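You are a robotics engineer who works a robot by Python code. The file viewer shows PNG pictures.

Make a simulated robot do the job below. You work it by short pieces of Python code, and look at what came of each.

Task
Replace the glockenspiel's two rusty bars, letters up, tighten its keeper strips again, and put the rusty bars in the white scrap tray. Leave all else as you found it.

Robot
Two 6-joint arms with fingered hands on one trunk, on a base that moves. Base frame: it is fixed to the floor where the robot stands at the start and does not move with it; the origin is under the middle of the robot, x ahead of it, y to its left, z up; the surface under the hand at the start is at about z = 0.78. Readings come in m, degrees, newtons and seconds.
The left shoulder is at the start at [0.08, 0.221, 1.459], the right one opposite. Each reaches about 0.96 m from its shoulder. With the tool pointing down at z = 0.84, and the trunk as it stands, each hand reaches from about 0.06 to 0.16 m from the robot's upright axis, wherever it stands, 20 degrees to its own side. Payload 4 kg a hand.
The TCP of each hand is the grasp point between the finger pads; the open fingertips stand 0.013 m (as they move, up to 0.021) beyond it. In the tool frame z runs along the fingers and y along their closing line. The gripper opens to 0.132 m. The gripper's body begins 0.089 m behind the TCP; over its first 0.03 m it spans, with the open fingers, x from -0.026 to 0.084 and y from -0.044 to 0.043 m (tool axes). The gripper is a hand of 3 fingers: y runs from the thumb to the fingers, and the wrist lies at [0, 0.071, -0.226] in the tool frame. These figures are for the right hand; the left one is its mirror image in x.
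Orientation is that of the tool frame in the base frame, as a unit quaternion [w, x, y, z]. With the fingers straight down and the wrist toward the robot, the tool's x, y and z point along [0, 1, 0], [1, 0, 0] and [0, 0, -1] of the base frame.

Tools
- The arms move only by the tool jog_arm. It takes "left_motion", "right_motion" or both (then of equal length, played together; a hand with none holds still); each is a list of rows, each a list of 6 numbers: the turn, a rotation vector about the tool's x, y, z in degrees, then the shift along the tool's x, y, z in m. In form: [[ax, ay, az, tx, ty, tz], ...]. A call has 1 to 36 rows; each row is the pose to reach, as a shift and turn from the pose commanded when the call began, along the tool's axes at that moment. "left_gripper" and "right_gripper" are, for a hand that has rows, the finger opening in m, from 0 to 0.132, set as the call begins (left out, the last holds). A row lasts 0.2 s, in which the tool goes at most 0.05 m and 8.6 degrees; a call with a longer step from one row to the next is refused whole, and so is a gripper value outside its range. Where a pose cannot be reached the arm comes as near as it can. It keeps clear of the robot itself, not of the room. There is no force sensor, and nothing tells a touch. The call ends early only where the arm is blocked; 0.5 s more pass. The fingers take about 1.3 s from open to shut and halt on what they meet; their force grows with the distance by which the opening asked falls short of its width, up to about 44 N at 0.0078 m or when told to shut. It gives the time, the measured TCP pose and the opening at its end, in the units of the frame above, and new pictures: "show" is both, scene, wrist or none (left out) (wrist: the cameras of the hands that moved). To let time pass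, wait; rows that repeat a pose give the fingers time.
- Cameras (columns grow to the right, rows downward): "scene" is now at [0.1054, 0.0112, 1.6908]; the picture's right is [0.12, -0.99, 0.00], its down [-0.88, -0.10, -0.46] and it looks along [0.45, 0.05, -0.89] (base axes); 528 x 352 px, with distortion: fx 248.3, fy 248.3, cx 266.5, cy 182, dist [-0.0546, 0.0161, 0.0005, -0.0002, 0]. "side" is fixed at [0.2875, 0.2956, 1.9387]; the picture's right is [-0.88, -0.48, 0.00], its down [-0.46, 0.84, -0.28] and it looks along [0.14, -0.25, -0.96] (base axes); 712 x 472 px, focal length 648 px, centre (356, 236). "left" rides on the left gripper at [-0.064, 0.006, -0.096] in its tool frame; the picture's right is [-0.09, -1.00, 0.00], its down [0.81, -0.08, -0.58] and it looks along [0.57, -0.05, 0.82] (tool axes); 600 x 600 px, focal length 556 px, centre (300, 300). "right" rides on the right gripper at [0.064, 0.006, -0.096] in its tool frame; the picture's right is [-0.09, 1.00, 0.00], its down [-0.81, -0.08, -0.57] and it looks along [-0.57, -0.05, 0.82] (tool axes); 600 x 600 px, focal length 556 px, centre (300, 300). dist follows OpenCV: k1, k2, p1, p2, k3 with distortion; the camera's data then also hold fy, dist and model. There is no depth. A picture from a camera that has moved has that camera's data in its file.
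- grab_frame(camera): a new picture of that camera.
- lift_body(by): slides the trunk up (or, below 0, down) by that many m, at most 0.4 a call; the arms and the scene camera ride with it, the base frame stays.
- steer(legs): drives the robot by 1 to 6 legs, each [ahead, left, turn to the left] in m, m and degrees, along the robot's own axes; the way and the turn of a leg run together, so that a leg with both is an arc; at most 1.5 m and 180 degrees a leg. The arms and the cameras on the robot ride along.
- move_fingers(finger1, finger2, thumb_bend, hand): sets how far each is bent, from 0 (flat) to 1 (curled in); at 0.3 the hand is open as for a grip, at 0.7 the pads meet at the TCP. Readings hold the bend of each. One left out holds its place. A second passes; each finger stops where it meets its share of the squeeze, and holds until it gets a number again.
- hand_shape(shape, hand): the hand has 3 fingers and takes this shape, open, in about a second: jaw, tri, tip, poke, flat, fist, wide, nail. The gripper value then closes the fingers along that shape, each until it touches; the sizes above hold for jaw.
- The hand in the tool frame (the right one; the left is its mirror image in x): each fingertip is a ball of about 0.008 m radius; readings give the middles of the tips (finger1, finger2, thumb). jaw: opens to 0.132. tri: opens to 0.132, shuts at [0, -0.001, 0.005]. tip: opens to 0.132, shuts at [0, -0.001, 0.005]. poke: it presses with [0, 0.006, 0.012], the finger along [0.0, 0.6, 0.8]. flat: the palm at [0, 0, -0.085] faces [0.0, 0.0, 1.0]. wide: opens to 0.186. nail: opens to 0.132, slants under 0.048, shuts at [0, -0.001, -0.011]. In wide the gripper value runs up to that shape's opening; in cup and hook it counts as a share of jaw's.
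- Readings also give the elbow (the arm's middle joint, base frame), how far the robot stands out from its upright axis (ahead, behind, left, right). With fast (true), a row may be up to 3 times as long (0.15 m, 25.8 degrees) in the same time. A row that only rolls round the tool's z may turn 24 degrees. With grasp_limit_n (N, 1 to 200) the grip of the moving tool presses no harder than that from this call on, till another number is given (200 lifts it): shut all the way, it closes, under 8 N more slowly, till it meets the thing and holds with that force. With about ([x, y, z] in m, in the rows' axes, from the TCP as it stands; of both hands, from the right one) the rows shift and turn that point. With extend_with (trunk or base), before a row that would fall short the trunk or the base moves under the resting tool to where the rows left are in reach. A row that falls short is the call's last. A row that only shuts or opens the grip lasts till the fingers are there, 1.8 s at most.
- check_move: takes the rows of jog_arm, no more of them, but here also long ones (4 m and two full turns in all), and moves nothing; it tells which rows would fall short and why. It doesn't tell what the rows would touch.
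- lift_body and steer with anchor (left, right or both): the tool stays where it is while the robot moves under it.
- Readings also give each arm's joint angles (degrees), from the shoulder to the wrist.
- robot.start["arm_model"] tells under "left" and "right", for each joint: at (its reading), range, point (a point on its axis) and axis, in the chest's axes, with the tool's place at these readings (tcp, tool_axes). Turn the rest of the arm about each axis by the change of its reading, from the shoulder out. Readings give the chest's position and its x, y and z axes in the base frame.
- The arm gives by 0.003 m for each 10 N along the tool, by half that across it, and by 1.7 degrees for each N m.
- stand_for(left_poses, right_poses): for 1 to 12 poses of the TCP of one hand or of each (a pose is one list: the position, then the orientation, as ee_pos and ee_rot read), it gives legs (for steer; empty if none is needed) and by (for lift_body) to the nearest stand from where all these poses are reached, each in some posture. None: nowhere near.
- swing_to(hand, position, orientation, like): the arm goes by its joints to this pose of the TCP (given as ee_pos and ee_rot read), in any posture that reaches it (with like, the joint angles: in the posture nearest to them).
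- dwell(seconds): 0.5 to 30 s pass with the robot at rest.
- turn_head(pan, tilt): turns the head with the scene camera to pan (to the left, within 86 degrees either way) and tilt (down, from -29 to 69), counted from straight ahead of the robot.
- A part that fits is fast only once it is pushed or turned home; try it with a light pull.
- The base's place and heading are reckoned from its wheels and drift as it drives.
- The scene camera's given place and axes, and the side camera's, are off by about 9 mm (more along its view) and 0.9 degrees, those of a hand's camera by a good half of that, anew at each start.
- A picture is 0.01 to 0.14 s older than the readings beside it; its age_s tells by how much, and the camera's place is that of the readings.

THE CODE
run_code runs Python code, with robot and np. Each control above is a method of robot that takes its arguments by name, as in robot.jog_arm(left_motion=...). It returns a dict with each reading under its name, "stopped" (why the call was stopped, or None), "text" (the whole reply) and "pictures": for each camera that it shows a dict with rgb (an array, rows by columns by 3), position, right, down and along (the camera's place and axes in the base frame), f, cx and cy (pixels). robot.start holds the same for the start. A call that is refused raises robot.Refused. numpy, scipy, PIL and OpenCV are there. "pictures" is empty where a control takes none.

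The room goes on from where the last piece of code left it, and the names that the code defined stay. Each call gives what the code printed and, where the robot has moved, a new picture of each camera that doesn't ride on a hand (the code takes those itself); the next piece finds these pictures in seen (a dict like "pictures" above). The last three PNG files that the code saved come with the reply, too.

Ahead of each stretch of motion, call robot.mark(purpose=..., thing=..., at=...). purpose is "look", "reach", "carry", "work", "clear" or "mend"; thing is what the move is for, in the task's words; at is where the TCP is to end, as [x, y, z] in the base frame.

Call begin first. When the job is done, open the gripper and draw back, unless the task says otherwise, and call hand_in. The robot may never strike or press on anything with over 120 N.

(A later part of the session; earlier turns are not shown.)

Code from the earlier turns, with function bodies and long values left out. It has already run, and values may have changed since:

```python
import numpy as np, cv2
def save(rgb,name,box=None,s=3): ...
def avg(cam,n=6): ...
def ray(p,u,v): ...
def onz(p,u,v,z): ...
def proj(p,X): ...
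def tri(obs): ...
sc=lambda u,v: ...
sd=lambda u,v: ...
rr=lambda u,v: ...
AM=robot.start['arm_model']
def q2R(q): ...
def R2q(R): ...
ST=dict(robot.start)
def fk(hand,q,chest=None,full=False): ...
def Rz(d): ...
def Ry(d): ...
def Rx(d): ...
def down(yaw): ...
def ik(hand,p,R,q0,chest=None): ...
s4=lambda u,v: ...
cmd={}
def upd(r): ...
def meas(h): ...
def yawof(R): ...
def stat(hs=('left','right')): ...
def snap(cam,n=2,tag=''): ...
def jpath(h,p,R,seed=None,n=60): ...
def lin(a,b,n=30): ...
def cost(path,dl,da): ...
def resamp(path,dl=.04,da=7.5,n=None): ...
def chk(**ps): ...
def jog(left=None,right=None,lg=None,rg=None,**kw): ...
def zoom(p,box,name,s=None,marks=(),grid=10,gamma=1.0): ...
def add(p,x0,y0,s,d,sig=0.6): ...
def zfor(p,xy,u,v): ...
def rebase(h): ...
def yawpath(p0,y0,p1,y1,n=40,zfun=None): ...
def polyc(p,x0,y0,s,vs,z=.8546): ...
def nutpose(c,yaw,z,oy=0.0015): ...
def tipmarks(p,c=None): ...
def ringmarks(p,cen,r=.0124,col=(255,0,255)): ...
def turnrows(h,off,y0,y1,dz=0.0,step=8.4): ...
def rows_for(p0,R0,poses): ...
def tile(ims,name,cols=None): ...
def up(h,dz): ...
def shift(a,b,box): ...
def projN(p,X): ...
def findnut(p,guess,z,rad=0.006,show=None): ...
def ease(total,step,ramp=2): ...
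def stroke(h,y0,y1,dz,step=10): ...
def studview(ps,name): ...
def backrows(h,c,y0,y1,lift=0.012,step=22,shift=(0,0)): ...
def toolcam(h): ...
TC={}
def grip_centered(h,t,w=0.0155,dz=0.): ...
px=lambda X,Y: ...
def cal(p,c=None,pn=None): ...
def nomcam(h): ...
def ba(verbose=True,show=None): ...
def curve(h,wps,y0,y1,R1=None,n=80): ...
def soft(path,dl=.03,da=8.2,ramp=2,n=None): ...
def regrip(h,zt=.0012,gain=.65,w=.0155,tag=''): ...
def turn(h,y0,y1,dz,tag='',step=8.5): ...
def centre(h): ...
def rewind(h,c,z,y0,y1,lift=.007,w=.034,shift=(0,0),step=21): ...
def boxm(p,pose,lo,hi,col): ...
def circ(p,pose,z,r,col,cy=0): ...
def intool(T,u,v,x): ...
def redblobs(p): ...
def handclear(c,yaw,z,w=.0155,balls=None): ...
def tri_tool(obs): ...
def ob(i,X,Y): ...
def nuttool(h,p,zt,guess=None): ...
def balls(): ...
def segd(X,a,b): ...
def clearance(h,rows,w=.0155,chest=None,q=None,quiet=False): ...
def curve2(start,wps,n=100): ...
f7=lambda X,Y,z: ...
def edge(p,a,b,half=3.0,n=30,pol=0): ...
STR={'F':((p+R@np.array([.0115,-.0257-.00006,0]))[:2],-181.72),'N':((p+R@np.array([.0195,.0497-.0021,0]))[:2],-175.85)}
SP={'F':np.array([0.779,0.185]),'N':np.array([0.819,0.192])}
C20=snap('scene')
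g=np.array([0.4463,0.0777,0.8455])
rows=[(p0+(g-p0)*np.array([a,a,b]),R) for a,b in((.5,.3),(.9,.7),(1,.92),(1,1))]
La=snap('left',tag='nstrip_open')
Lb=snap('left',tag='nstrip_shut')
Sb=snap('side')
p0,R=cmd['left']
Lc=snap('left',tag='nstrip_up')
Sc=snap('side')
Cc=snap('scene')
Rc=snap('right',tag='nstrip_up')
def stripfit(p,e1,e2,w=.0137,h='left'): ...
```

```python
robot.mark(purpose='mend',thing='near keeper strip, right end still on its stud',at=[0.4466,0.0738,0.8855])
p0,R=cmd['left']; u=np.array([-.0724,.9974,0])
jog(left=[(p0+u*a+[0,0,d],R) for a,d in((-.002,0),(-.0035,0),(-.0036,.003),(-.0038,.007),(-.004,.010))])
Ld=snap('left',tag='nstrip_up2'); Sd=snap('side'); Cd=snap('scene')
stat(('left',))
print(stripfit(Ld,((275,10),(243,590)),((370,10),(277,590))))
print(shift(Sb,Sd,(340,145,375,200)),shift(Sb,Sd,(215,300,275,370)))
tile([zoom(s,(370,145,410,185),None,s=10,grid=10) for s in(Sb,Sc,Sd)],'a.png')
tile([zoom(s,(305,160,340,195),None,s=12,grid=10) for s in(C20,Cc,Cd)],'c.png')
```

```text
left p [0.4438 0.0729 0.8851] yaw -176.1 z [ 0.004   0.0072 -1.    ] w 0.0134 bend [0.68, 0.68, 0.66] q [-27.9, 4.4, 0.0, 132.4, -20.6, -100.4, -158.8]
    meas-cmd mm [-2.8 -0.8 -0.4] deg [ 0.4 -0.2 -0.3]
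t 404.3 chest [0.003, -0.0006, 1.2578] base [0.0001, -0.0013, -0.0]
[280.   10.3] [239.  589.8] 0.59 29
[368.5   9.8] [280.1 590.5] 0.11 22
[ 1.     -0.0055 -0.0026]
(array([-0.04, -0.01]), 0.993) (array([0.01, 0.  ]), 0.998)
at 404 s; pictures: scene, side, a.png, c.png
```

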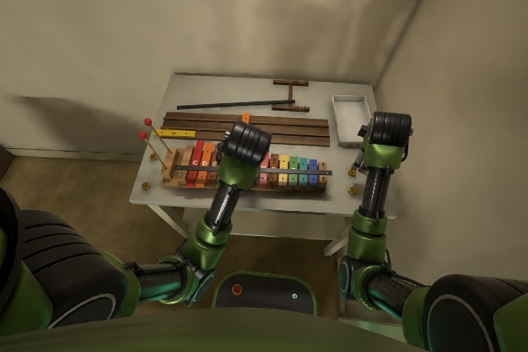

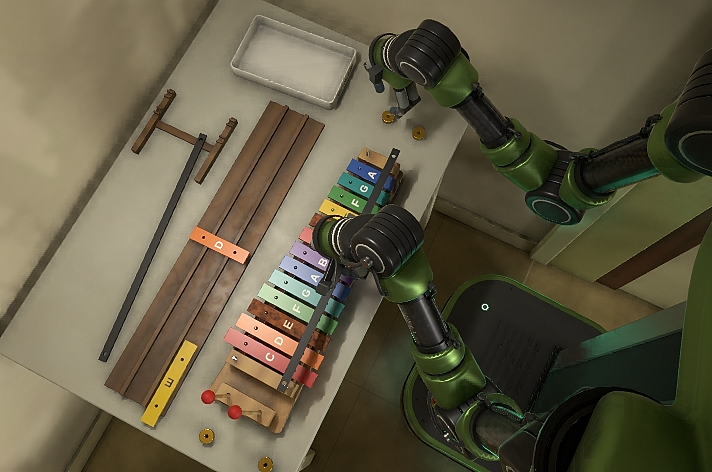

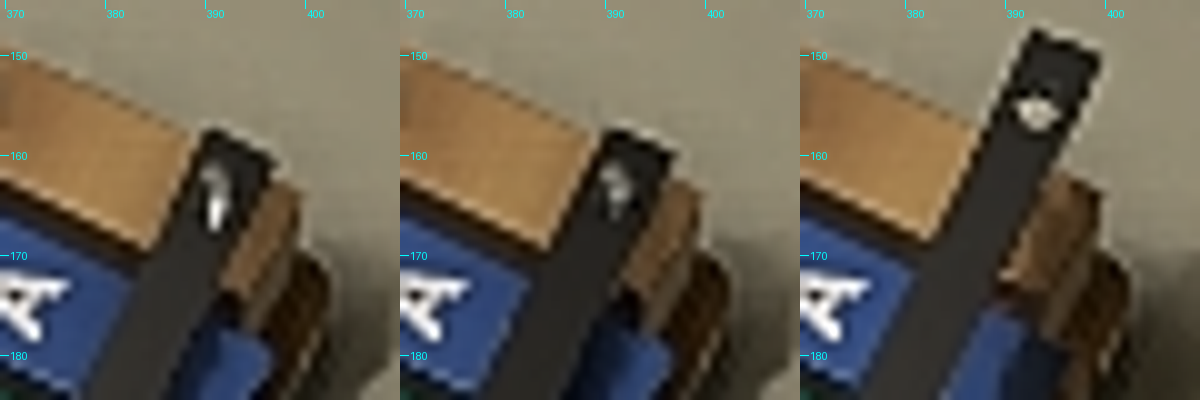

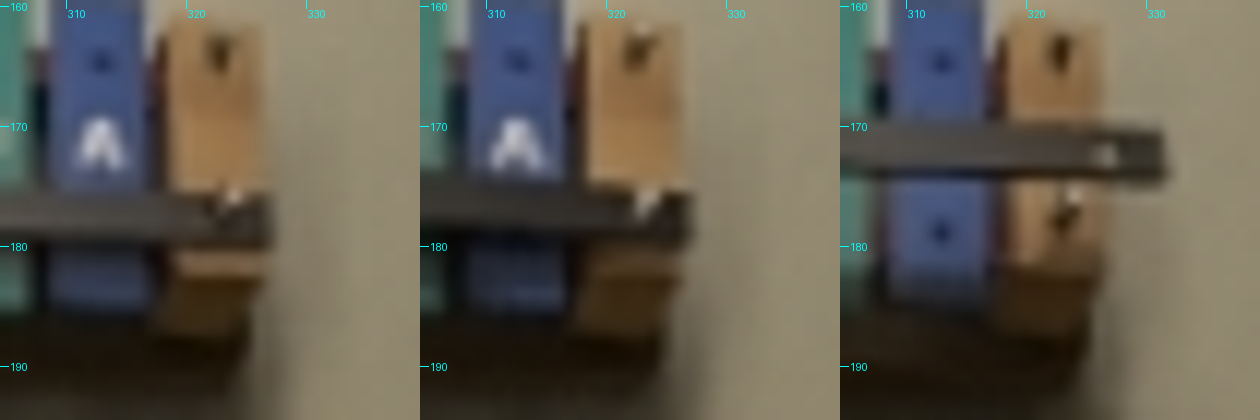

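```python
s=cal(Sd)
for nm,uv,z in(('cross a',(160,124),.80),('cross b',(210,148),.80),('far R hole',(201,139),.805),('far L hole',(105,354),.786)):
    print(nm,np.round(onz(s,*uv,z),4))
def stripends(c,yaw,z=.795):
    u=-down(yaw)[:,0]; return [np.r_[c,z]+u*a for a in(-.2285,.2285)]
E=stripends(np.array([.819,.183]),-170)+stripends(SP['F'],-170)
print(np.round(E,3))
zoom(Sd,(40,60,300,400),'a.png',s=3,grid=20,marks=[tuple(proj(s,e)) for e in E])
p0=cmd['left'][0]
path=curve2([*p0,-175.85],[(.50,.075,.888,-175),(.60,.10,.888,-173),(.72,.155,.87,-171),(.80,.181,.845,-170),(.819,.183,.822,-170)])
rowsN=soft(path,dl=.035,ramp=3); print(len(rowsN))
clearance('left',rowsN,quiet=True)
for p,R in rowsN:
    e=p-R[:,0]*.2285; print(np.round(p,3),np.round(e,3))
chk(left=rowsN+[(np.array([.819,.183,.7945]),down(-170))])
```

```text
cross a [ 0.8972 -0.0131  0.8   ]
cross b [ 0.7854 -0.0173  0.8   ]
far R hole [ 0.8084 -0.0233  0.805 ]
far L hole [0.7399 0.3997 0.786 ]
[[ 0.859 -0.042  0.795]
 [ 0.779  0.408  0.795]
 [ 0.819 -0.04   0.795]
 [ 0.739  0.41   0.795]]
15
worst mm 120.5 ('fore', 11) ik err 0.0
[0.455 0.074 0.886] [0.438 0.302 0.886]
[0.472 0.074 0.887] [0.454 0.302 0.887]
[0.498 0.075 0.888] [0.478 0.303 0.888]
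[0.531 0.079 0.888] [0.509 0.307 0.888]
[0.564 0.088 0.888] [0.539 0.315 0.888]
[0.597 0.099 0.888] [0.569 0.326 0.888]
[0.628 0.111 0.887] [0.598 0.338 0.887]
[0.659 0.126 0.882] [0.627 0.352 0.882]
[0.689 0.141 0.877] [0.655 0.367 0.877]
[0.719 0.155 0.87 ] [0.684 0.38  0.87 ]
[0.75  0.167 0.863] [0.713 0.392 0.863]
[0.782 0.177 0.854] [0.742 0.402 0.854]
[0.804 0.181 0.842] [0.764 0.407 0.842]
[0.814 0.183 0.829] [0.775 0.408 0.829]
[0.819 0.183 0.822] [0.779 0.408 0.822]
every row is in reach
left fingertips at the last pose, as now bent (base frame): [[0.803, 0.193, 0.791], [0.808, 0.17, 0.791], [0.83, 0.186, 0.792]]
at 404 s; pictures: scene, side, a.png
```

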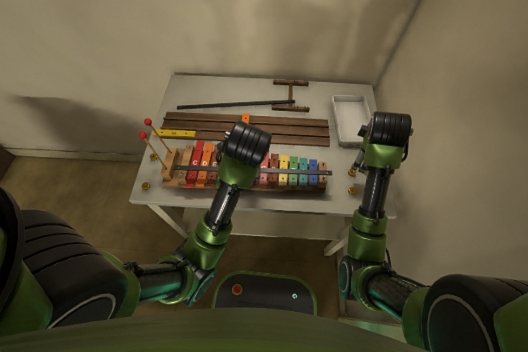

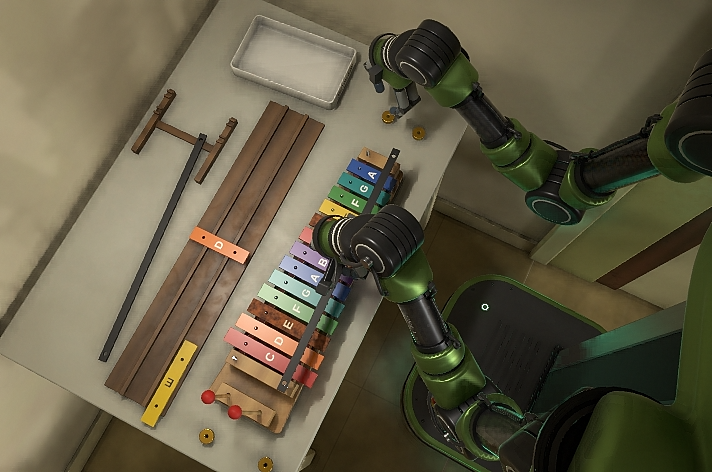

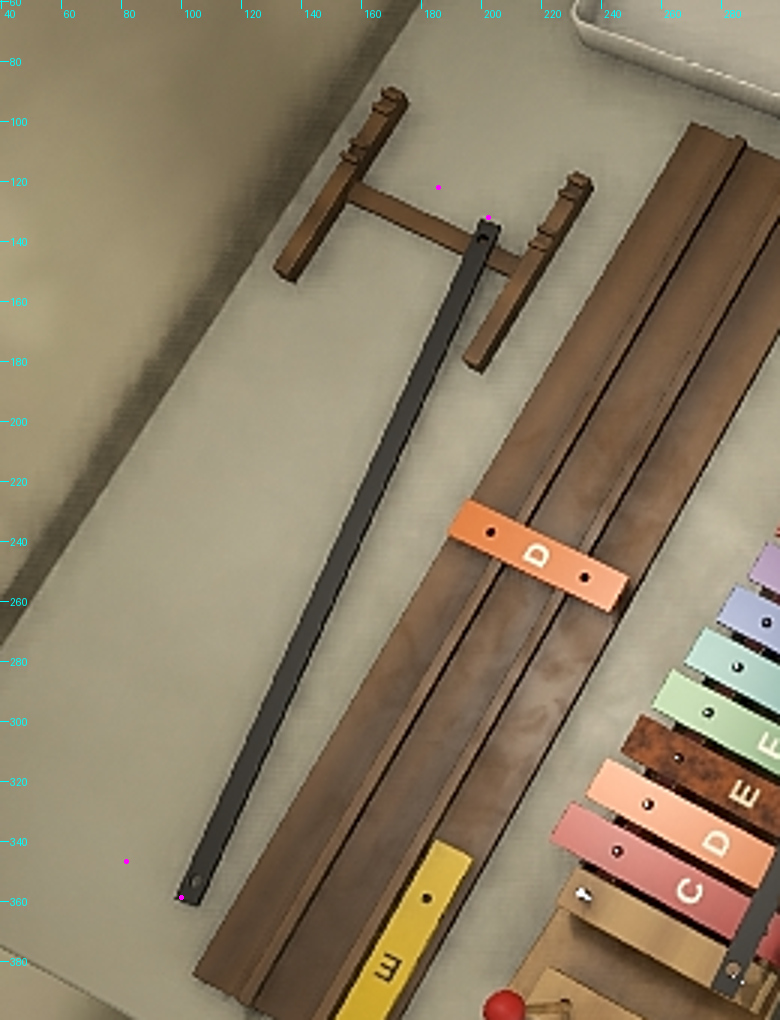

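```python
SP['N']=np.array([.819,.183])
robot.mark(purpose='carry',thing='near keeper strip',at=[0.819,0.183,0.7945])
R=down(-170)
path=curve2([*cmd['left'][0],-175.85],[(.50,.075,.888,-175),(.60,.10,.888,-173),(.72,.155,.87,-171),(.80,.181,.845,-170),(.819,.183,.822,-170)])
rowsN=soft(path,dl=.035,ramp=3)+[(np.r_[SP['N'],z],R) for z in(.813,.805,.799,.796,.7945)]
jog(left=rowsN)
Le=snap('left',tag='nstrip_down'); Se=snap('side')
stat(('left',))
zoom(Se,(40,60,300,400),'a.png',s=3,grid=20)
zoom(Le,(0,0,600,600),'b.png',s=1,grid=50,gamma=.7)
```

```text
left p [0.8173 0.1836 0.7954] yaw -170.0 z [ 0.0034  0.0102 -0.9999] w 0.0135 bend [0.68, 0.68, 0.66] q [-4.5, 53.5, 0.0, 36.0, -12.6, -50.6, -161.1]
    meas-cmd mm [-1.7  0.6  0.9] deg [ 0.6 -0.2 -0. ]
t 409.6 chest [0.0042, -0.0014, 1.2567] base [0.0001, -0.0014, -0.0]
at 410 s; pictures: scene, side, a.png, b.png
```

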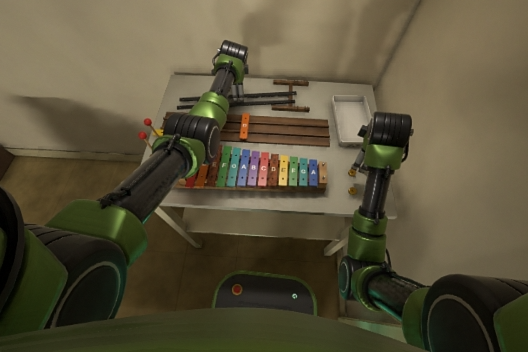

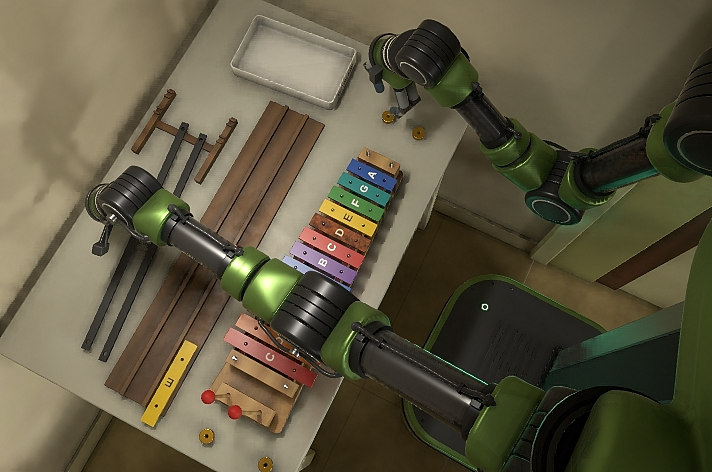

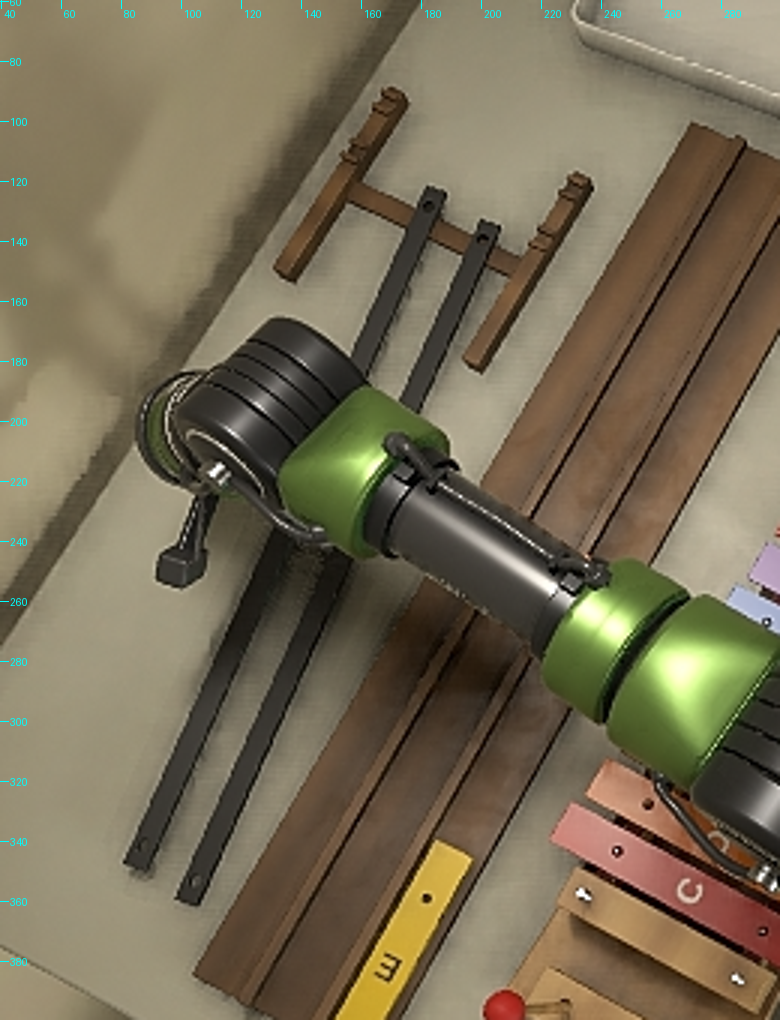

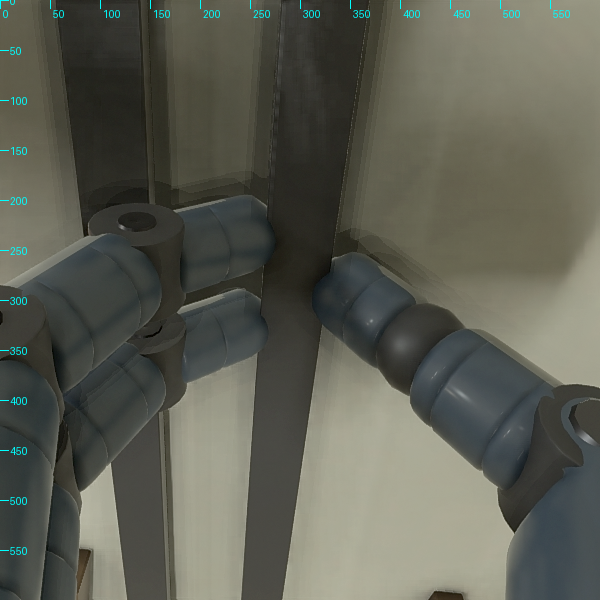

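```python
S21=snap('side',n=4)
zoom(S21,(125,325,215,435),'a.png',s=10,grid=10,gamma=.8)
for ch in(1.257,1.30,1.33,1.36,1.40):
    print('chest',ch)
    for nm,p,yaw,w in(('newE',(.6125,.3845,.795),-87,.17),('rustE',(.477,.205,.83),-180,.17),('ribE',(.672,.05,.80),-178,.17),('stripN',(.819,.183,.7945),-170,.026),('stripF',(.779,.185,.7945),-170,.026)):
        print('  L',nm,end=' '); q=clearance('left',[(np.array(p),down(yaw))],w=w,chest=[.003,0,ch],q=np.array([0,20,0,90,0,-70,-157 if yaw<-120 else -80.]),quiet=True); print('       ',np.round(q[0]))
    for nm,p,yaw in(('rustD',(.479,.017,.834),180),('ribD',(.677,-.135,.804),182),('newD',(.668,.137,.804),182)):
        q,e=ik('right',np.array(p),down(yaw),np.array([0,20,0,90,0,-70,-160.]),[.003,0,ch]); print('  R',nm,np.round(q),round(e,2))
print(AM['left']['range'],AM['right']['range'])
```

```text
chest 1.257
  L newE worst mm 11.1 ('fore', 0) ik err 0.0
        [  10.   28.    0.   81.  -40. -100. -108.]
  L rustE worst mm 58.0 ('cam', 0) ik err 1.92
        [  -5.   -1.    0.  128.   -6.  -86. -172.]
  L ribE worst mm 194.6 ('fore', 0) ik err 0.0
        [ -18.   29.    0.   80.  -13.  -72. -160.]
  L stripN worst mm 131.3 ('fore', 0) ik err 0.0
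        [  -4.   57.    0.   28.  -12.  -47. -161.]
  L stripF worst mm 112.5 ('fore', 0) ik err 0.0
        [  -4.   44.    0.   53.  -11.  -58. -163.]
  R rustD [ -36.   11.    0.  114.  -22.  -91. -151.] 0.0
  R ribD [  -9.   27.    0.   85.   -6.  -72. -172.] 0.29
  R newD [ -35.   44.    0.   55.  -22.  -66. -144.] 0.0
chest 1.3
  L newE worst mm 12.8 ('fore', 0) ik err 0.0
        [  10.   27.    0.   75.  -40.  -95. -103.]
  L rustE worst mm 58.0 ('cam', 0) ik err 1.66
        [  -5.   -4.    0.  123.   -6.  -78. -172.]
  L ribE worst mm 193.7 ('fore', 0) ik err 0.0
        [ -18.   28.    0.   75.  -14.  -65. -158.]
  L stripN worst mm 155.8 ('fore', 0) ik err 0.65
        [  -4.   61.    0.   12.  -16.  -34. -156.]
  L stripF worst mm 121.0 ('fore', 0) ik err 0.0
        [  -4.   45.    0.   44.  -12.  -51. -162.]
  R rustD [ -36.    8.    0.  110.  -22.  -84. -149.] 0.0
  R ribD [  -9.   25.    0.   79.   -5.  -65. -172.] 0.1
  R newD [ -35.   44.    0.   48.  -24.  -59. -141.] 0.0
chest 1.33
  L newE worst mm 15.5 ('fore', 0) ik err 0.0
        [  10.   27.    0.   71.  -40.  -91. -100.]
  L rustE worst mm 58.0 ('cam', 0) ik err 1.5
        [  -5.   -6.    0.  119.   -6.  -73. -172.]
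  L ribE worst mm 194.9 ('fore', 0) ik err 0.0
        [ -18.   28.    0.   70.  -15.  -61. -157.]
  L stripN worst mm 158.6 ('fore', 0) ik err 1.58
        [  -4.   59.    0.   12.  -17.  -30. -154.]
  L stripF worst mm 133.2 ('fore', 0) ik err 0.0
        [  -4.   47.    0.   36.  -13.  -44. -160.]
  R rustD [ -36.    6.    0.  107.  -23.  -80. -147.] 0.0
  R ribD [  -9.   25.    0.   75.   -5.  -61. -172.] 0.0
  R newD [ -35.   45.    0.   40.  -26.  -53. -138.] 0.0
chest 1.36
  L newE worst mm 19.3 ('fore', 0) ik err 0.0
        [ 10.  27.   0.  66. -40. -87. -97.]
  L rustE worst mm 58.0 ('cam', 0) ik err 1.34
        [  -5.   -7.    0.  115.   -6.  -68. -172.]
  L ribE worst mm 197.8 ('fore', 0) ik err 0.0
        [ -18.   28.    0.   65.  -15.  -56. -155.]
  L stripN worst mm 160.8 ('fore', 0) ik err 2.62
        [  -4.   56.    0.   12.  -19.  -26. -152.]
  L stripF worst mm 152.0 ('fore', 0) ik err 0.0
        [  -4.   52.    0.   20.  -16.  -34. -156.]
  R rustD [ -36.    5.    0.  103.  -23.  -75. -145.] 0.0
  R ribD [  -9.   25.    0.   71.   -6.  -56. -171.] 0.0
  R newD [ -35.   48.    0.   30.  -29.  -46. -133.] 0.0
chest 1.4
  L newE worst mm 19.5 ('cam', 0) ik err 0.0
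        [ 10.  28.   0.  57. -40. -82. -92.]
  L rustE worst mm 58.0 ('cam', 0) ik err 1.15
        [  -5.   -8.    0.  109.   -6.  -61. -172.]
  L ribE worst mm 204.8 ('fore', 0) ik err 0.0
        [ -18.   29.    0.   57.  -17.  -49. -153.]
  L stripN worst mm 162.8 ('fore', 0) ik err 4.22
        [  -4.   53.    0.   12.  -23.  -21. -147.]
  L stripF worst mm 161.0 ('fore', 0) ik err 1.43
        [  -4.   53.    0.   12.  -21.  -25. -150.]
  R rustD [ -36.    4.    0.   97.  -24.  -69. -142.] 0.0
  R ribD [  -9.   25.    0.   63.   -6.  -49. -170.] 0.0
  R newD [ -34.   53.    0.   12.  -37.  -34. -122.] 0.83
[[-107.0, 107.0], [-66.0, 124.0], [0.0, 0.0], [2.0, 147.0], [-164.0, 164.0], [-115.0, 115.0], [-172.0, 172.0]] [[-107.0, 107.0], [-66.0, 124.0], [0.0, 0.0], [2.0, 147.0], [-164.0, 164.0], [-115.0, 115.0], [-172.0, 172.0]]
at 410 s; pictures: a.png
```

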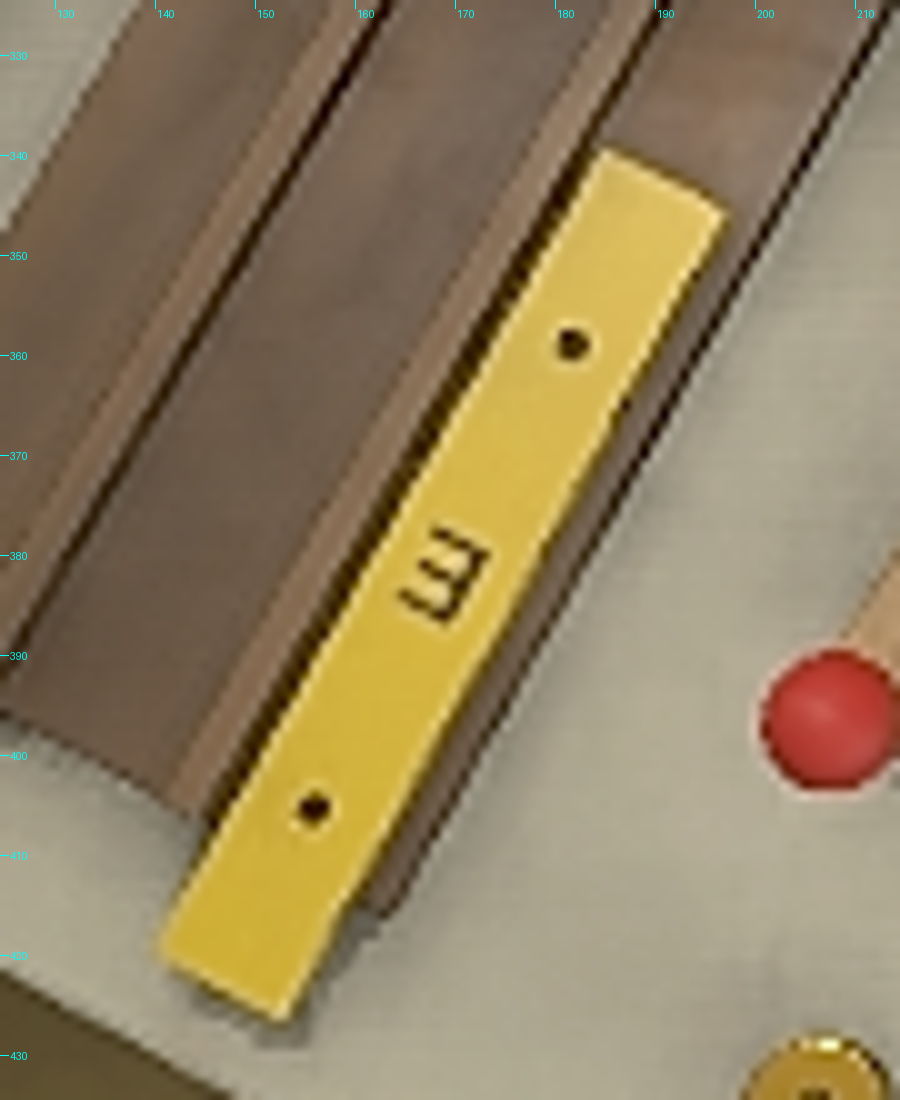

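```python
qL0=np.array([15,20,0,80,-20,-90,70.])
for ch in(1.257,1.31,1.35,1.39,1.42,1.44,1.46):
    print('chest',ch)
    for z in(.795,.85,.90,.95):
        p=np.array([.6125,.3845,z]); 
        print('   z',z,end=' '); q=clearance('left',[(p,down(93))],w=.18,chest=[.003,0,ch],q=qL0,quiet=True); print('       ',np.round(q[0]))
    q,e=ik('right',np.array([.477,.205,.83]),down(181),np.array([0,20,0,90,0,-70,-160.]),[.003,0,ch]); print('  R rustE',np.round(q),round(e,2))
for ch in(1.44,1.47,1.5,1.53,1.56,1.58):
    for p in((.477,.205,.828),(.477,.205,.865),(.55,.25,.865)):
        q,e=ik('left',np.array(p),down(1),np.array([0,20,0,80,0,-100,0.]),[.003,0,ch]); print(ch,p,np.round(q),round(e,2))
```

```text
chest 1.257
   z 0.795 worst mm -31.0 ('fore', 0) ik err 0.0
        [  24.   34.    0.   71.   42. -115.   84.]
   z 0.85 worst mm -24.3 ('fore', 0) ik err 2.41
        [  24.   34.    0.   78.   44. -115.   91.]
   z 0.9 worst mm -7.9 ('fore', 0) ik err 4.38
        [  24.   35.    0.   84.   47. -115.   97.]
   z 0.95 worst mm 10.7 ('fore', 0) ik err 6.11
        [  25.   37.    0.   89.   52. -115.  103.]
  R rustE [ -52.   29.    0.   86.  -30.  -88. -135.] 0.0
chest 1.31
   z 0.795 worst mm -20.5 ('fore', 0) ik err 0.0
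        [  24.   33.    0.   63.   39. -109.   78.]
   z 0.85 worst mm 1.7 ('fore', 0) ik err 0.05
        [  24.   34.    0.   71.   42. -115.   84.]
   z 0.9 worst mm 18.1 ('fore', 0) ik err 2.29
        [  24.   34.    0.   78.   44. -115.   90.]
   z 0.95 worst mm 35.6 ('fore', 0) ik err 4.27
        [  24.   35.    0.   84.   47. -115.   97.]
  R rustE [ -52.   26.    0.   81.  -31.  -81. -131.] 0.0
chest 1.35
   z 0.795 worst mm -2.6 ('fore', 0) ik err 0.0
        [  24.   34.    0.   56.   38. -103.   73.]
   z 0.85 worst mm 20.7 ('fore', 0) ik err 0.0
        [  24.   33.    0.   66.   40. -110.   80.]
   z 0.9 worst mm 42.1 ('fore', 0) ik err 0.52
        [  24.   34.    0.   73.   42. -115.   85.]
   z 0.95 worst mm 58.4 ('fore', 0) ik err 2.7
        [  24.   34.    0.   79.   45. -115.   92.]
  R rustE [ -52.   26.    0.   75.  -31.  -76. -128.] 0.0
chest 1.39
   z 0.795 worst mm 17.6 ('fore', 0) ik err 0.0
        [ 24.  35.   0.  46.  37. -97.  68.]
   z 0.85 worst mm 40.9 ('fore', 0) ik err 0.0
        [  24.   33.    0.   59.   39. -105.   75.]
   z 0.9 worst mm 58.6 ('block', 0) ik err 0.0
        [  24.   33.    0.   67.   40. -112.   81.]
   z 0.95 worst mm 80.0 ('block', 0) ik err 0.98
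        [  24.   34.    0.   74.   42. -115.   87.]
  R rustE [ -52.   25.    0.   69.  -32.  -70. -124.] 0.0
chest 1.42
   z 0.795 worst mm 31.8 ('fore', 0) ik err 0.0
        [ 24.  39.   0.  35.  37. -91.  64.]
   z 0.85 worst mm 55.4 ('fore', 0) ik err 0.0
        [  24.   34.    0.   53.   38. -101.   72.]
   z 0.9 worst mm 58.6 ('block', 0) ik err 0.0
        [  24.   33.    0.   63.   39. -108.   77.]
   z 0.95 worst mm 80.0 ('block', 0) ik err 0.0
        [  24.   34.    0.   70.   41. -114.   83.]
  R rustE [ -52.   26.    0.   63.  -34.  -66. -121.] 0.0
chest 1.44
   z 0.795 worst mm 45.6 ('fore', 0) ik err 0.0
        [ 24.  43.   0.  23.  37. -84.  59.]
   z 0.85 worst mm 58.7 ('block', 0) ik err 0.0
        [ 24.  35.   0.  48.  37. -98.  69.]
   z 0.9 worst mm 58.6 ('block', 0) ik err 0.0
        [  24.   33.    0.   59.   39. -105.   75.]
   z 0.95 worst mm 80.0 ('block', 0) ik err 0.0
        [  24.   33.    0.   67.   40. -112.   81.]
  R rustE [ -52.   26.    0.   59.  -35.  -62. -119.] 0.0
chest 1.46
   z 0.795 worst mm 54.8 ('fore', 0) ik err 0.6
        [ 24.  47.   0.  12.  38. -77.  54.]
   z 0.85 worst mm 58.7 ('block', 0) ik err 0.0
        [ 24.  37.   0.  41.  37. -94.  66.]
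   z 0.9 worst mm 58.6 ('block', 0) ik err 0.0
        [  24.   34.    0.   55.   38. -102.   73.]
   z 0.95 worst mm 80.0 ('block', 0) ik err 0.0
        [  24.   33.    0.   64.   40. -109.   79.]
  R rustE [ -52.   27.    0.   54.  -36.  -59. -116.] 0.0
1.44 (0.477, 0.205, 0.828) [  -2.    7.    0.   82.    2. -115.    4.] 6.07
1.44 (0.477, 0.205, 0.865) [  -2.    2.    0.   93.    2. -115.    4.] 8.15
1.44 (0.55, 0.25, 0.865) [   3.   52.    0.   13.   -2. -115.   -2.] 4.81
1.47 (0.477, 0.205, 0.828) [  -2.   11.    0.   72.    2. -115.    3.] 4.15
1.47 (0.477, 0.205, 0.865) [  -2.    6.    0.   84.    2. -115.    4.] 6.48
1.47 (0.55, 0.25, 0.865) [   3.   42.    0.   27.   -2. -115.   -3.] 3.48
1.5 (0.477, 0.205, 0.828) [  -2.   16.    0.   62.    2. -115.    3.] 1.93
1.5 (0.477, 0.205, 0.865) [  -2.   10.    0.   74.    2. -115.    3.] 4.62
1.5 (0.55, 0.25, 0.865) [   3.   33.    0.   41.   -2. -115.   -3.] 1.44
1.53 (0.477, 0.205, 0.828) [  -2.   18.    0.   56.    2. -114.    3.] 0.0
1.53 (0.477, 0.205, 0.865) [  -2.   15.    0.   64.    2. -115.    3.] 2.48
1.53 (0.55, 0.25, 0.865) [   3.   32.    0.   40.   -2. -112.   -2.] 0.0
1.56 (0.477, 0.205, 0.828) [  -2.   21.    0.   45.    2. -106.    2.] 0.0
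1.56 (0.477, 0.205, 0.865) [  -2.   18.    0.   57.    2. -115.    3.] 0.06
1.56 (0.55, 0.25, 0.865) [   3.   40.    0.   20.   -1. -100.   -2.] 0.0
1.58 (0.477, 0.205, 0.828) [  -2.   25.    0.   35.    2. -100.    2.] 0.0
1.58 (0.477, 0.205, 0.865) [  -2.   19.    0.   51.    2. -111.    3.] 0.0
1.58 (0.55, 0.25, 0.865) [  3.  42.   0.  12.  -1. -92.  -2.] 0.78
at 410 s; pictures: none, as the robot has not moved
```

```python
robot.mark(purpose='clear',thing='near keeper strip',at=[0.819,0.183,0.8875])
jog(left=[cmd['left']]*2,lg=0.026)
Lf=snap('left',tag='nstrip_released')
pl,pr=meas('left')[0],meas('right')[0]
upd(robot.lift_body(by=0.093))
for h in('left','right'): cmd[h]=(cmd[h][0]+[0,0,.093],cmd[h][1])
stat()
S22=snap('side'); Lg=snap('left',tag='strips_parked')
tile([zoom(Lf,(0,0,600,600),None,s=1,grid=50,gamma=.7),zoom(Lg,(0,0,600,600),None,s=1,grid=50,gamma=.7)],'b.png')
qa=np.array(ST['left_joint angles']); qb,e=ik('left',np.array([.6125,.3845,.89]),down(93),qL0); print(qb,e)
path=[fk('left',qa+(qb-qa)*s) for s in np.linspace(0,1,100)]
print(cost(path,.045,8.4)[-1])
for (p,R) in path[::6]: print(np.round(p,3),np.round(R[:,2],2))
clearance('left',path[::3],w=.026,quiet=True);
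```

```text
left p [0.8171 0.1832 0.8873] yaw -169.9 z [ 0.0021  0.0087 -1.    ] w 0.0262 bend [0.62, 0.62, 0.62] q [-4.5, 53.4, 0.0, 36.0, -12.6, -50.7, -161.0]
    meas-cmd mm [-1.9  0.2 -0.2] deg [ 0.5 -0.1  0.1]
right p [ 0.525  -0.2454  0.9556] yaw 160.2 z [ 0.  0. -1.] w 0.0342 bend [0.6, 0.6, 0.6] q [0.0, 8.8, 0.0, 122.9, -12.6, -93.2, -165.3]
    meas-cmd mm [ 0.  -0.4 -1.9] deg [0.  0.  0.2]
t 412.6 chest [0.0036, -0.0008, 1.3499] base [0.0001, -0.0014, -0.0]
[  24.0896   33.9826    0.       71.2472   41.604  -115.       83.9927] 0.08864349061121443
33.282217046345124
[0.812 0.18  0.892] [ 0.01  0.01 -1.  ]
[0.805 0.169 0.889] [ 0.01 -0.2  -0.98]
[0.804 0.16  0.893] [ 0.05 -0.39 -0.92]
[0.807 0.156 0.901] [ 0.14 -0.53 -0.83]
[0.815 0.158 0.912] [ 0.26 -0.62 -0.74]
[0.823 0.168 0.922] [ 0.39 -0.66 -0.64]
[0.831 0.185 0.931] [ 0.52 -0.64 -0.56]
[0.836 0.207 0.938] [ 0.64 -0.57 -0.51]
[0.837 0.234 0.94 ] [ 0.73 -0.47 -0.49]
[0.833 0.262 0.937] [ 0.79 -0.35 -0.51]
[0.822 0.291 0.931] [ 0.8  -0.22 -0.56]
[0.804 0.318 0.923] [ 0.77 -0.11 -0.63]
[0.779 0.341 0.912] [ 0.69 -0.01 -0.72]
[0.749 0.359 0.902] [ 0.58  0.05 -0.81]
[0.714 0.373 0.894] [ 0.43  0.07 -0.9 ]
[0.675 0.381 0.889] [ 0.27  0.07 -0.96]
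[0.634 0.384 0.888] [ 0.09  0.03 -1.  ]
worst mm 37.9 ('fore', 31) ik err 0.0
at 413 s; pictures: scene, side, b.png
```

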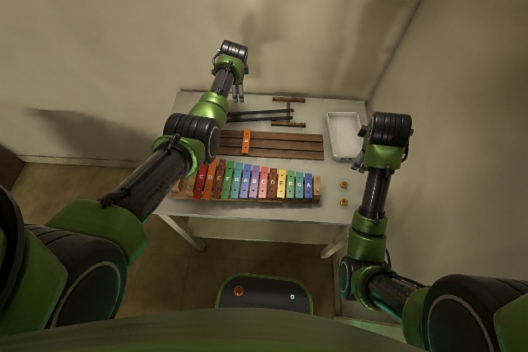

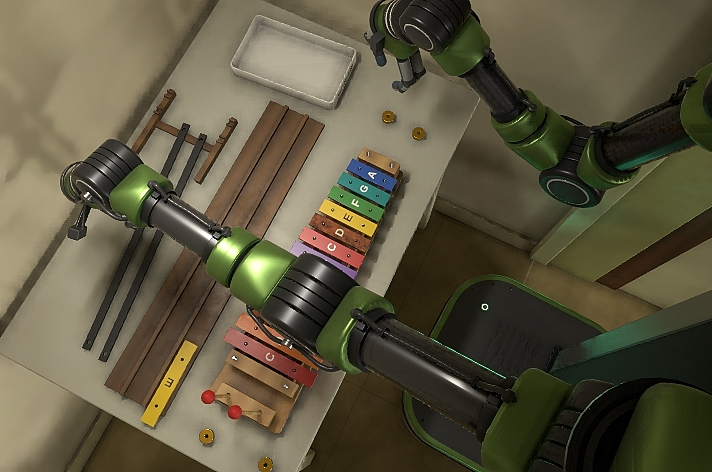

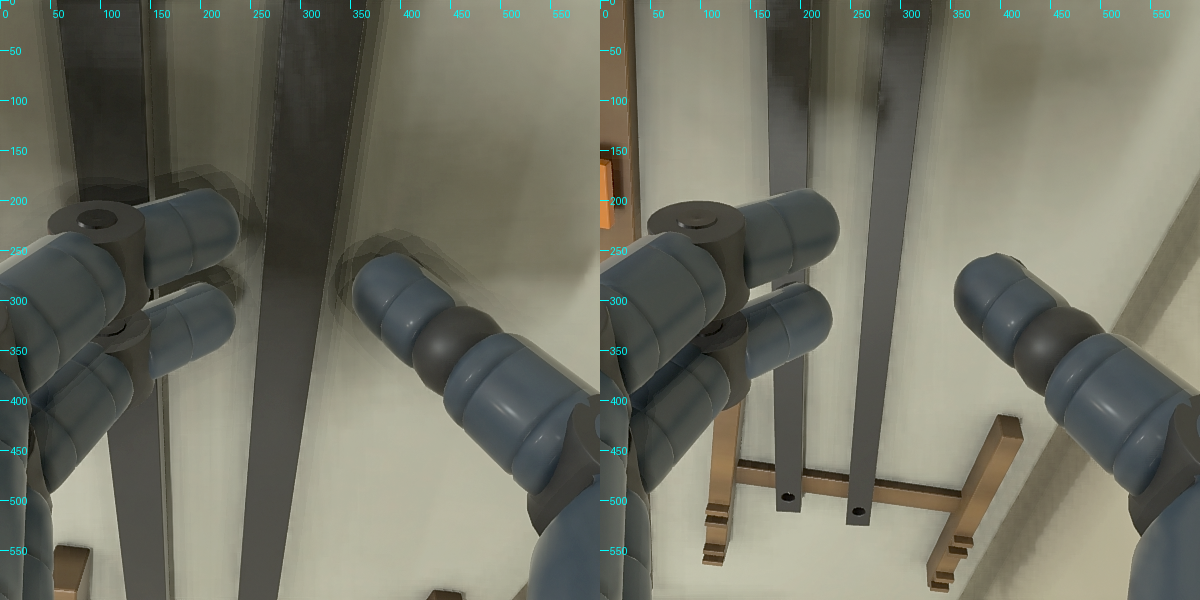

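```python
gL=(np.array([.6125,.3845,.888]),down(93))
qa,e=ik('left',*cmd['left'],np.array(ST['left_joint angles'])); qb,e=ik('left',*gL,qL0)
def jp(s):
    f=np.full(7,s); f[5]=1-(1-s)**2; return qa+(qb-qa)*f
path=[fk('left',jp(s)) for s in np.linspace(0,1,150)]
path[0]=cmd['left']; path[-1]=gL
rowsL=soft(path,dl=.045,da=8.4,ramp=2); print(len(rowsL), min(p[2] for p,R in rowsL), max(p[0] for p,R in rowsL), min(-R[2,2] for p,R in rowsL))
clearance('left',rowsL,w=.026,quiet=True)
pathR=curve2([*cmd['right'][0],160],[(.505,-.13,.935,170),(.484,-.02,.895,179),(.479,.017,.868,181.1)])
rowsR=soft(pathR,dl=.018,ramp=3); print(len(rowsR))
r=chk(left=rowsL,right=rowsR+[rowsR[-1]]*(len(rowsL)-len(rowsR))) if len(rowsL)<=36 else None
```

```text
35 0.881287257001907 0.8154849547084432 0.646587376006535
worst mm 37.4 ('fore', 32) ik err 0.0
19
left hand would fall short: row 33, 34, 35 (row 33: joint 5 at its end (1 is at the shoulder); short by 0.011 m and 4.0 degrees; the last pose is in reach with the trunk moved by 0.05 m; with extend_with the robot looks for a place from which the rows are in reach)
left fingertips at the last pose, as now bent (base frame): [[0.622, 0.405, 0.885], [0.598, 0.405, 0.884], [0.612, 0.363, 0.885]]
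right fingertips at the last pose, as now bent (base frame): [[0.454, 0.005, 0.863], [0.454, 0.029, 0.863], [0.505, 0.018, 0.864]]
at 413 s; pictures: scene, side
```

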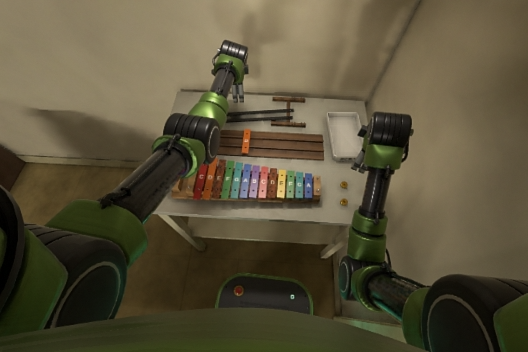

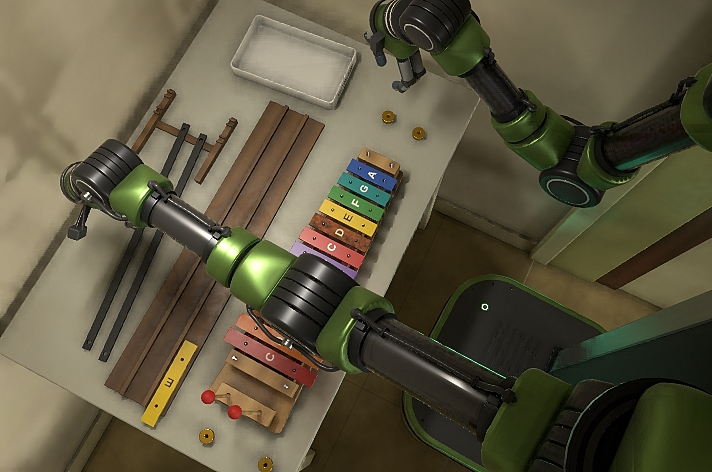

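```python
qb[5]=-107.5; gL=fk('left',qb); print(np.round(gL[0],3),np.round(gL[1][:,2],2))
path=[fk('left',jp(s)) for s in np.linspace(0,1,150)]
path[0]=cmd['left']; path[-1]=gL
rowsL=soft(path,dl=.045,da=8.4,ramp=2); print(len(rowsL), min(p[2] for p,R in rowsL))
clearance('left',rowsL,w=.026,quiet=True)
r=chk(left=rowsL,right=rowsR+[rowsR[-1]]*(len(rowsL)-len(rowsR)))
if 'every row is in reach' in r['text']:
    robot.mark(purpose='reach',thing='rusty D bar (right hand); left hand goes to wait over the new E bar',at=[.479,.017,.833])
    jog(left=rowsL,right=rowsR,rg=.132)
    stat(); Rd=snap('right',tag='rustD_hover'); Lh=snap('left',tag='wait'); S23=snap('side')
    zoom(Rd,(0,0,600,600),'a.png',s=2,grid=50,gamma=.7); zoom(Lh,(0,0,600,600),'b.png',s=1,grid=50,gamma=.7); print(balls())
```

```text
[0.64  0.39  0.888] [ 0.1   0.02 -0.99]
35 0.8822303512816827
worst mm 37.4 ('fore', 32) ik err 0.0
every row is in reach
left fingertips at the last pose, as now bent (base frame): [[0.648, 0.412, 0.887], [0.625, 0.41, 0.884], [0.642, 0.369, 0.886]]
right fingertips at the last pose, as now bent (base frame): [[0.454, 0.005, 0.863], [0.454, 0.029, 0.863], [0.505, 0.018, 0.864]]
left p [0.6381 0.3913 0.8907] yaw 97.7 z [ 0.0963  0.0265 -0.995 ] w 0.0262 bend [0.62, 0.62, 0.62] q [24.0, 32.9, 0.0, 74.0, 41.6, -108.8, 84.8]
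    meas-cmd mm [-2.3  0.9  2.3] deg [ 0.2  0.1 -0.1]
right p [0.4791 0.0176 0.8681] yaw -179.2 z [ 0.0028 -0.0028 -1.    ] w 0.1313 bend [0.3, 0.3, 0.3] q [-36.1, 6.1, 0.0, 109.7, -22.2, -81.7, -148.4]
    meas-cmd mm [0.1 0.6 0.1] deg [-0.2 -0.2 -0.3]
t 420.7 chest [0.0027, 0.002, 1.35] base [0.0001, -0.0014, -0.0]
[(207.9, 396.5)]
at 421 s; pictures: scene, side, a.png, b.png
```

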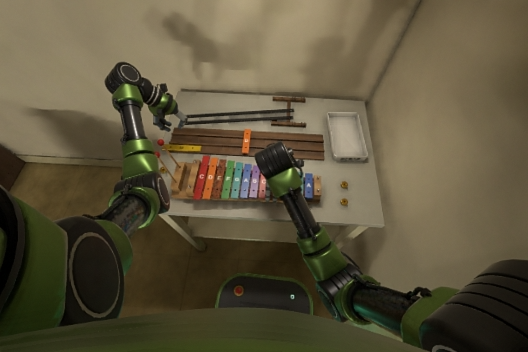

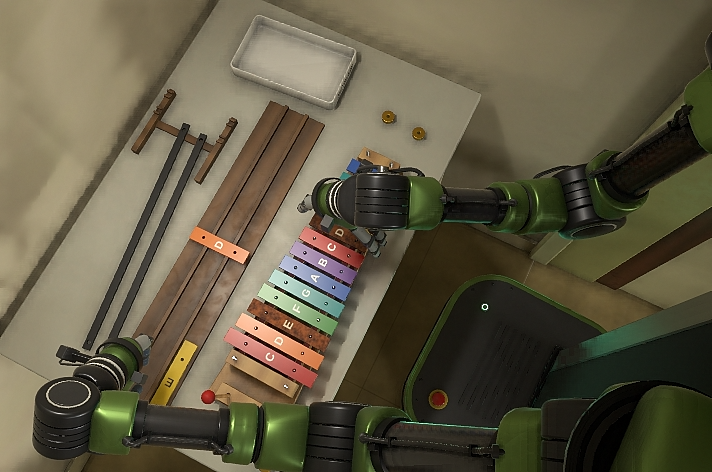

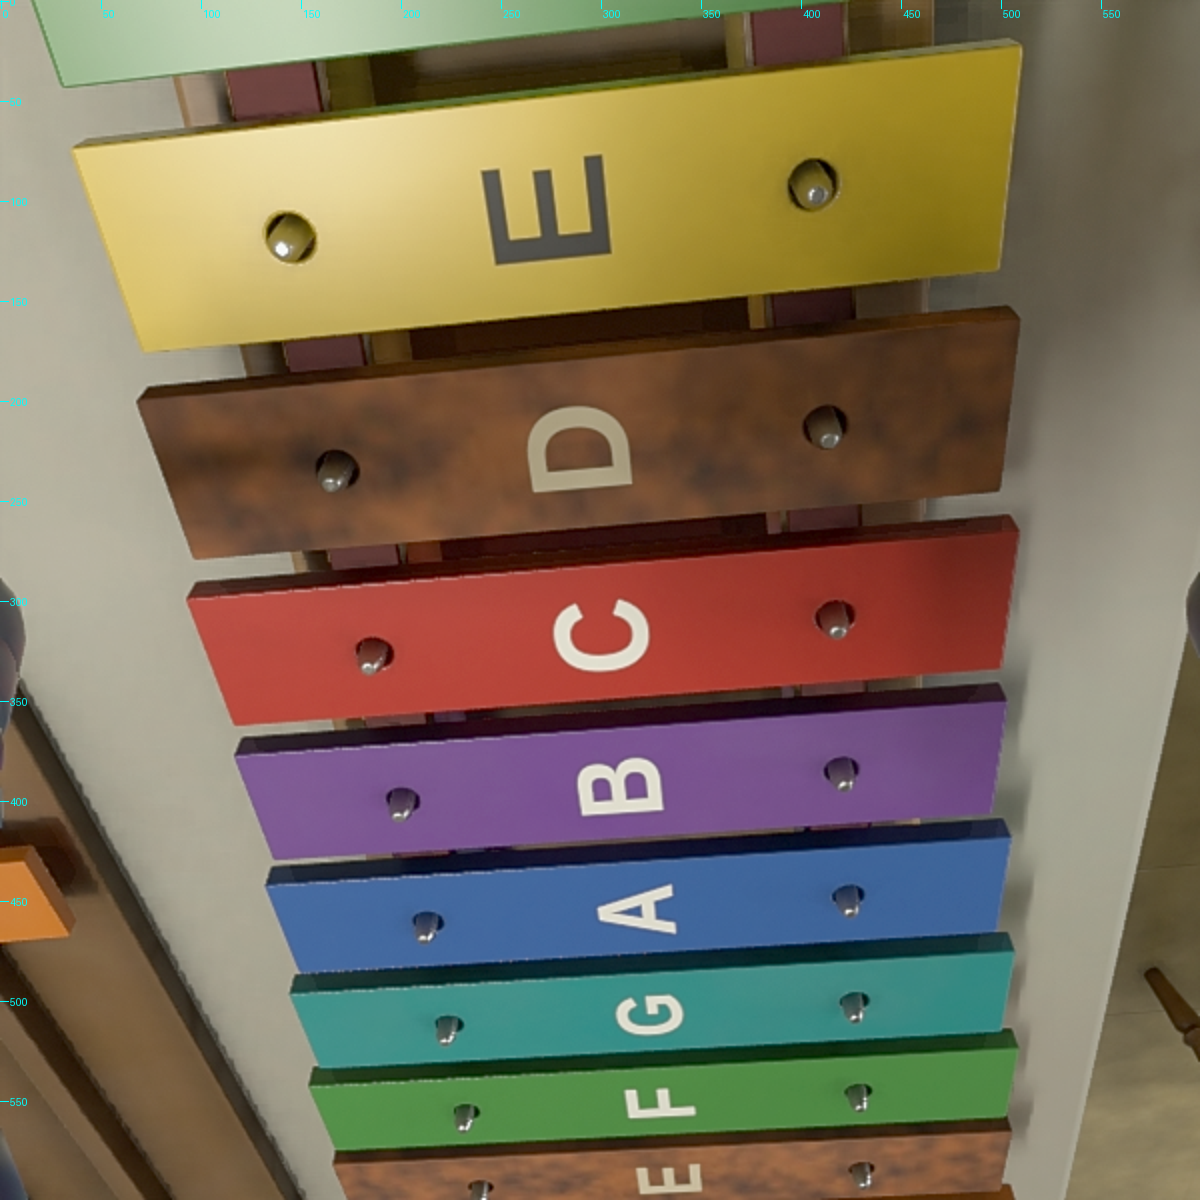

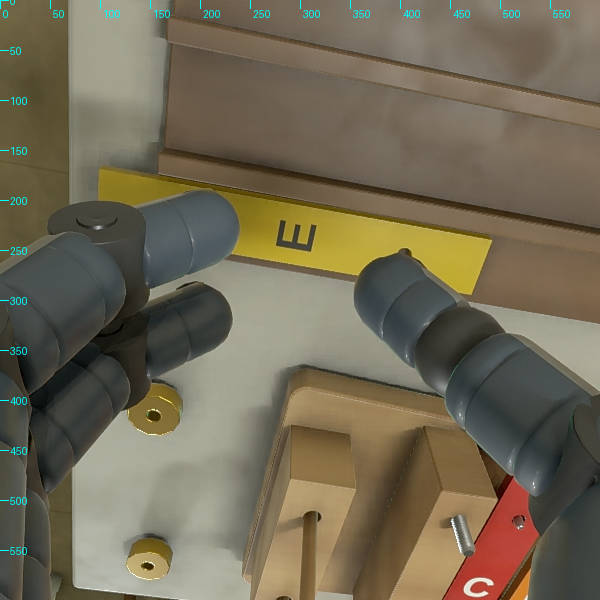

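```python
def inter(a,b,c,d):
    a,b,c,d=map(np.array,(a,b,c,d)); t=np.linalg.solve(np.c_[b-a,c-d],c-a); return a+(b-a)*t[0]
def quad(p,C,half=2.5):
    C=np.array(C,float); L=[]
    for i in range(4):
        a,b=C[i],C[(i+1)%4]; e=edge(p,a+(b-a)*.08,a+(b-a)*.92,half=half); L.append(e)
    return np.array([inter(L[i-1][0],L[i-1][1],L[i][0],L[i][1]) for i in range(4)]),[round(l[2],2) for l in L]
def toworld(p,uv,z,pose=None):
    """pixel of a hand camera -> point on the level z, by the commanded pose"""
    pp,R=p['cmd'] if pose is None else pose
    o,d=ray(TC[p['cam']],*uv); o=pp+R@o; d=R@d; return o+d*(z-o[2])/d[2]
def topix(p,X,pose=None):
    pp,R=p['cmd'] if pose is None else pose
    return proj(TC[p['cam']],R.T@(np.array(X,float)-pp))
def barinfo(p,C,z,nm='',refine=True):
    Q,r=quad(p,C) if refine else (np.array(C,float),None)
    W=np.array([toworld(p,q,z) for q in Q]); c=W.mean(0); d=(W[1]-W[0]+W[2]-W[3])/2
    print(nm,'centre',np.round(c,4),'len',np.round([np.linalg.norm(W[1]-W[0]),np.linalg.norm(W[2]-W[3])],4),'wid',np.round([np.linalg.norm(W[3]-W[0]),np.linalg.norm(W[2]-W[1])],4),'az %.2f'%np.degrees(np.arctan2(d[1],d[0])),r)
    return Q,W
BARS={'E2':[(36,74),(510.5,22),(500,134.5),(72,176)],'D2':[(68.5,201),(509,158.5),(500,245),(96,279)],'C2':[(93.5,299),(509,265),(501,333.5),(117,362)],
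'B':[(117,377),(502,350),(495.5,406),(136,429)],'A':[(133,442),(505,418),(499,466),(149,486)],'G':[(145,496),(506.5,475),(501,516),(159,533)],'F':[(154.5,542),(508.5,523),(503.5,560),(167.5,575)]}
mk=[]
for k,C in BARS.items():
    Q,W=barinfo(Rd,C,.8313,k); mk+=[tuple(q) for q in Q]
for uv in((168.5,234.5),(412,212.5),(145,118),(406,92),(187,327),(417.5,309)): print(np.round(toworld(Rd,uv,.8313),4))
zoom(Rd,(40,100,540,380),'a.png',s=3,grid=20,gamma=.6,marks=mk)
```

```text
E2 centre [ 0.4835 -0.0136  0.8313] len [0.107  0.1075] wid [0.0248 0.025 ] az -178.49 [0.12, 0.12, 0.11, 0.19]
D2 centre [0.4827 0.0176 0.8313] len [0.1139 0.114 ] wid [0.0249 0.0251] az -178.58 [0.1, 0.13, 0.19, 0.05]
C2 centre [0.4818 0.0491 0.8313] len [0.1207 0.1208] wid [0.0251 0.0251] az -178.59 [0.04, 0.24, 0.1, 0.03]
B centre [0.4812 0.0805 0.8313] len [0.1241 0.1246] wid [0.0252 0.0252] az -178.80 [0.14, 0.39, 0.11, 0.03]
A centre [0.48   0.1119 0.8313] len [0.1319 0.1323] wid [0.0255 0.0254] az -178.80 [0.14, 0.14, 0.12, 0.02]
G centre [0.4791 0.1434 0.8313] len [0.14 0.14] wid [0.0256 0.0254] az -178.84 [0.14, 0.26, 0.13, 0.04]
F centre [0.4783 0.175  0.8313] len [0.1483 0.1486] wid [0.0257 0.0257] az -178.90 [0.13, 0.16, 0.11, 0.03]
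[0.5156 0.0186 0.8313]
[0.4499 0.0168 0.8313]
[ 0.5147 -0.0129  0.8313]
[ 0.4526 -0.0144  0.8313]
[0.5166 0.0504 0.8313]
[0.4469 0.0487 0.8313]
at 421 s; pictures: a.png
```

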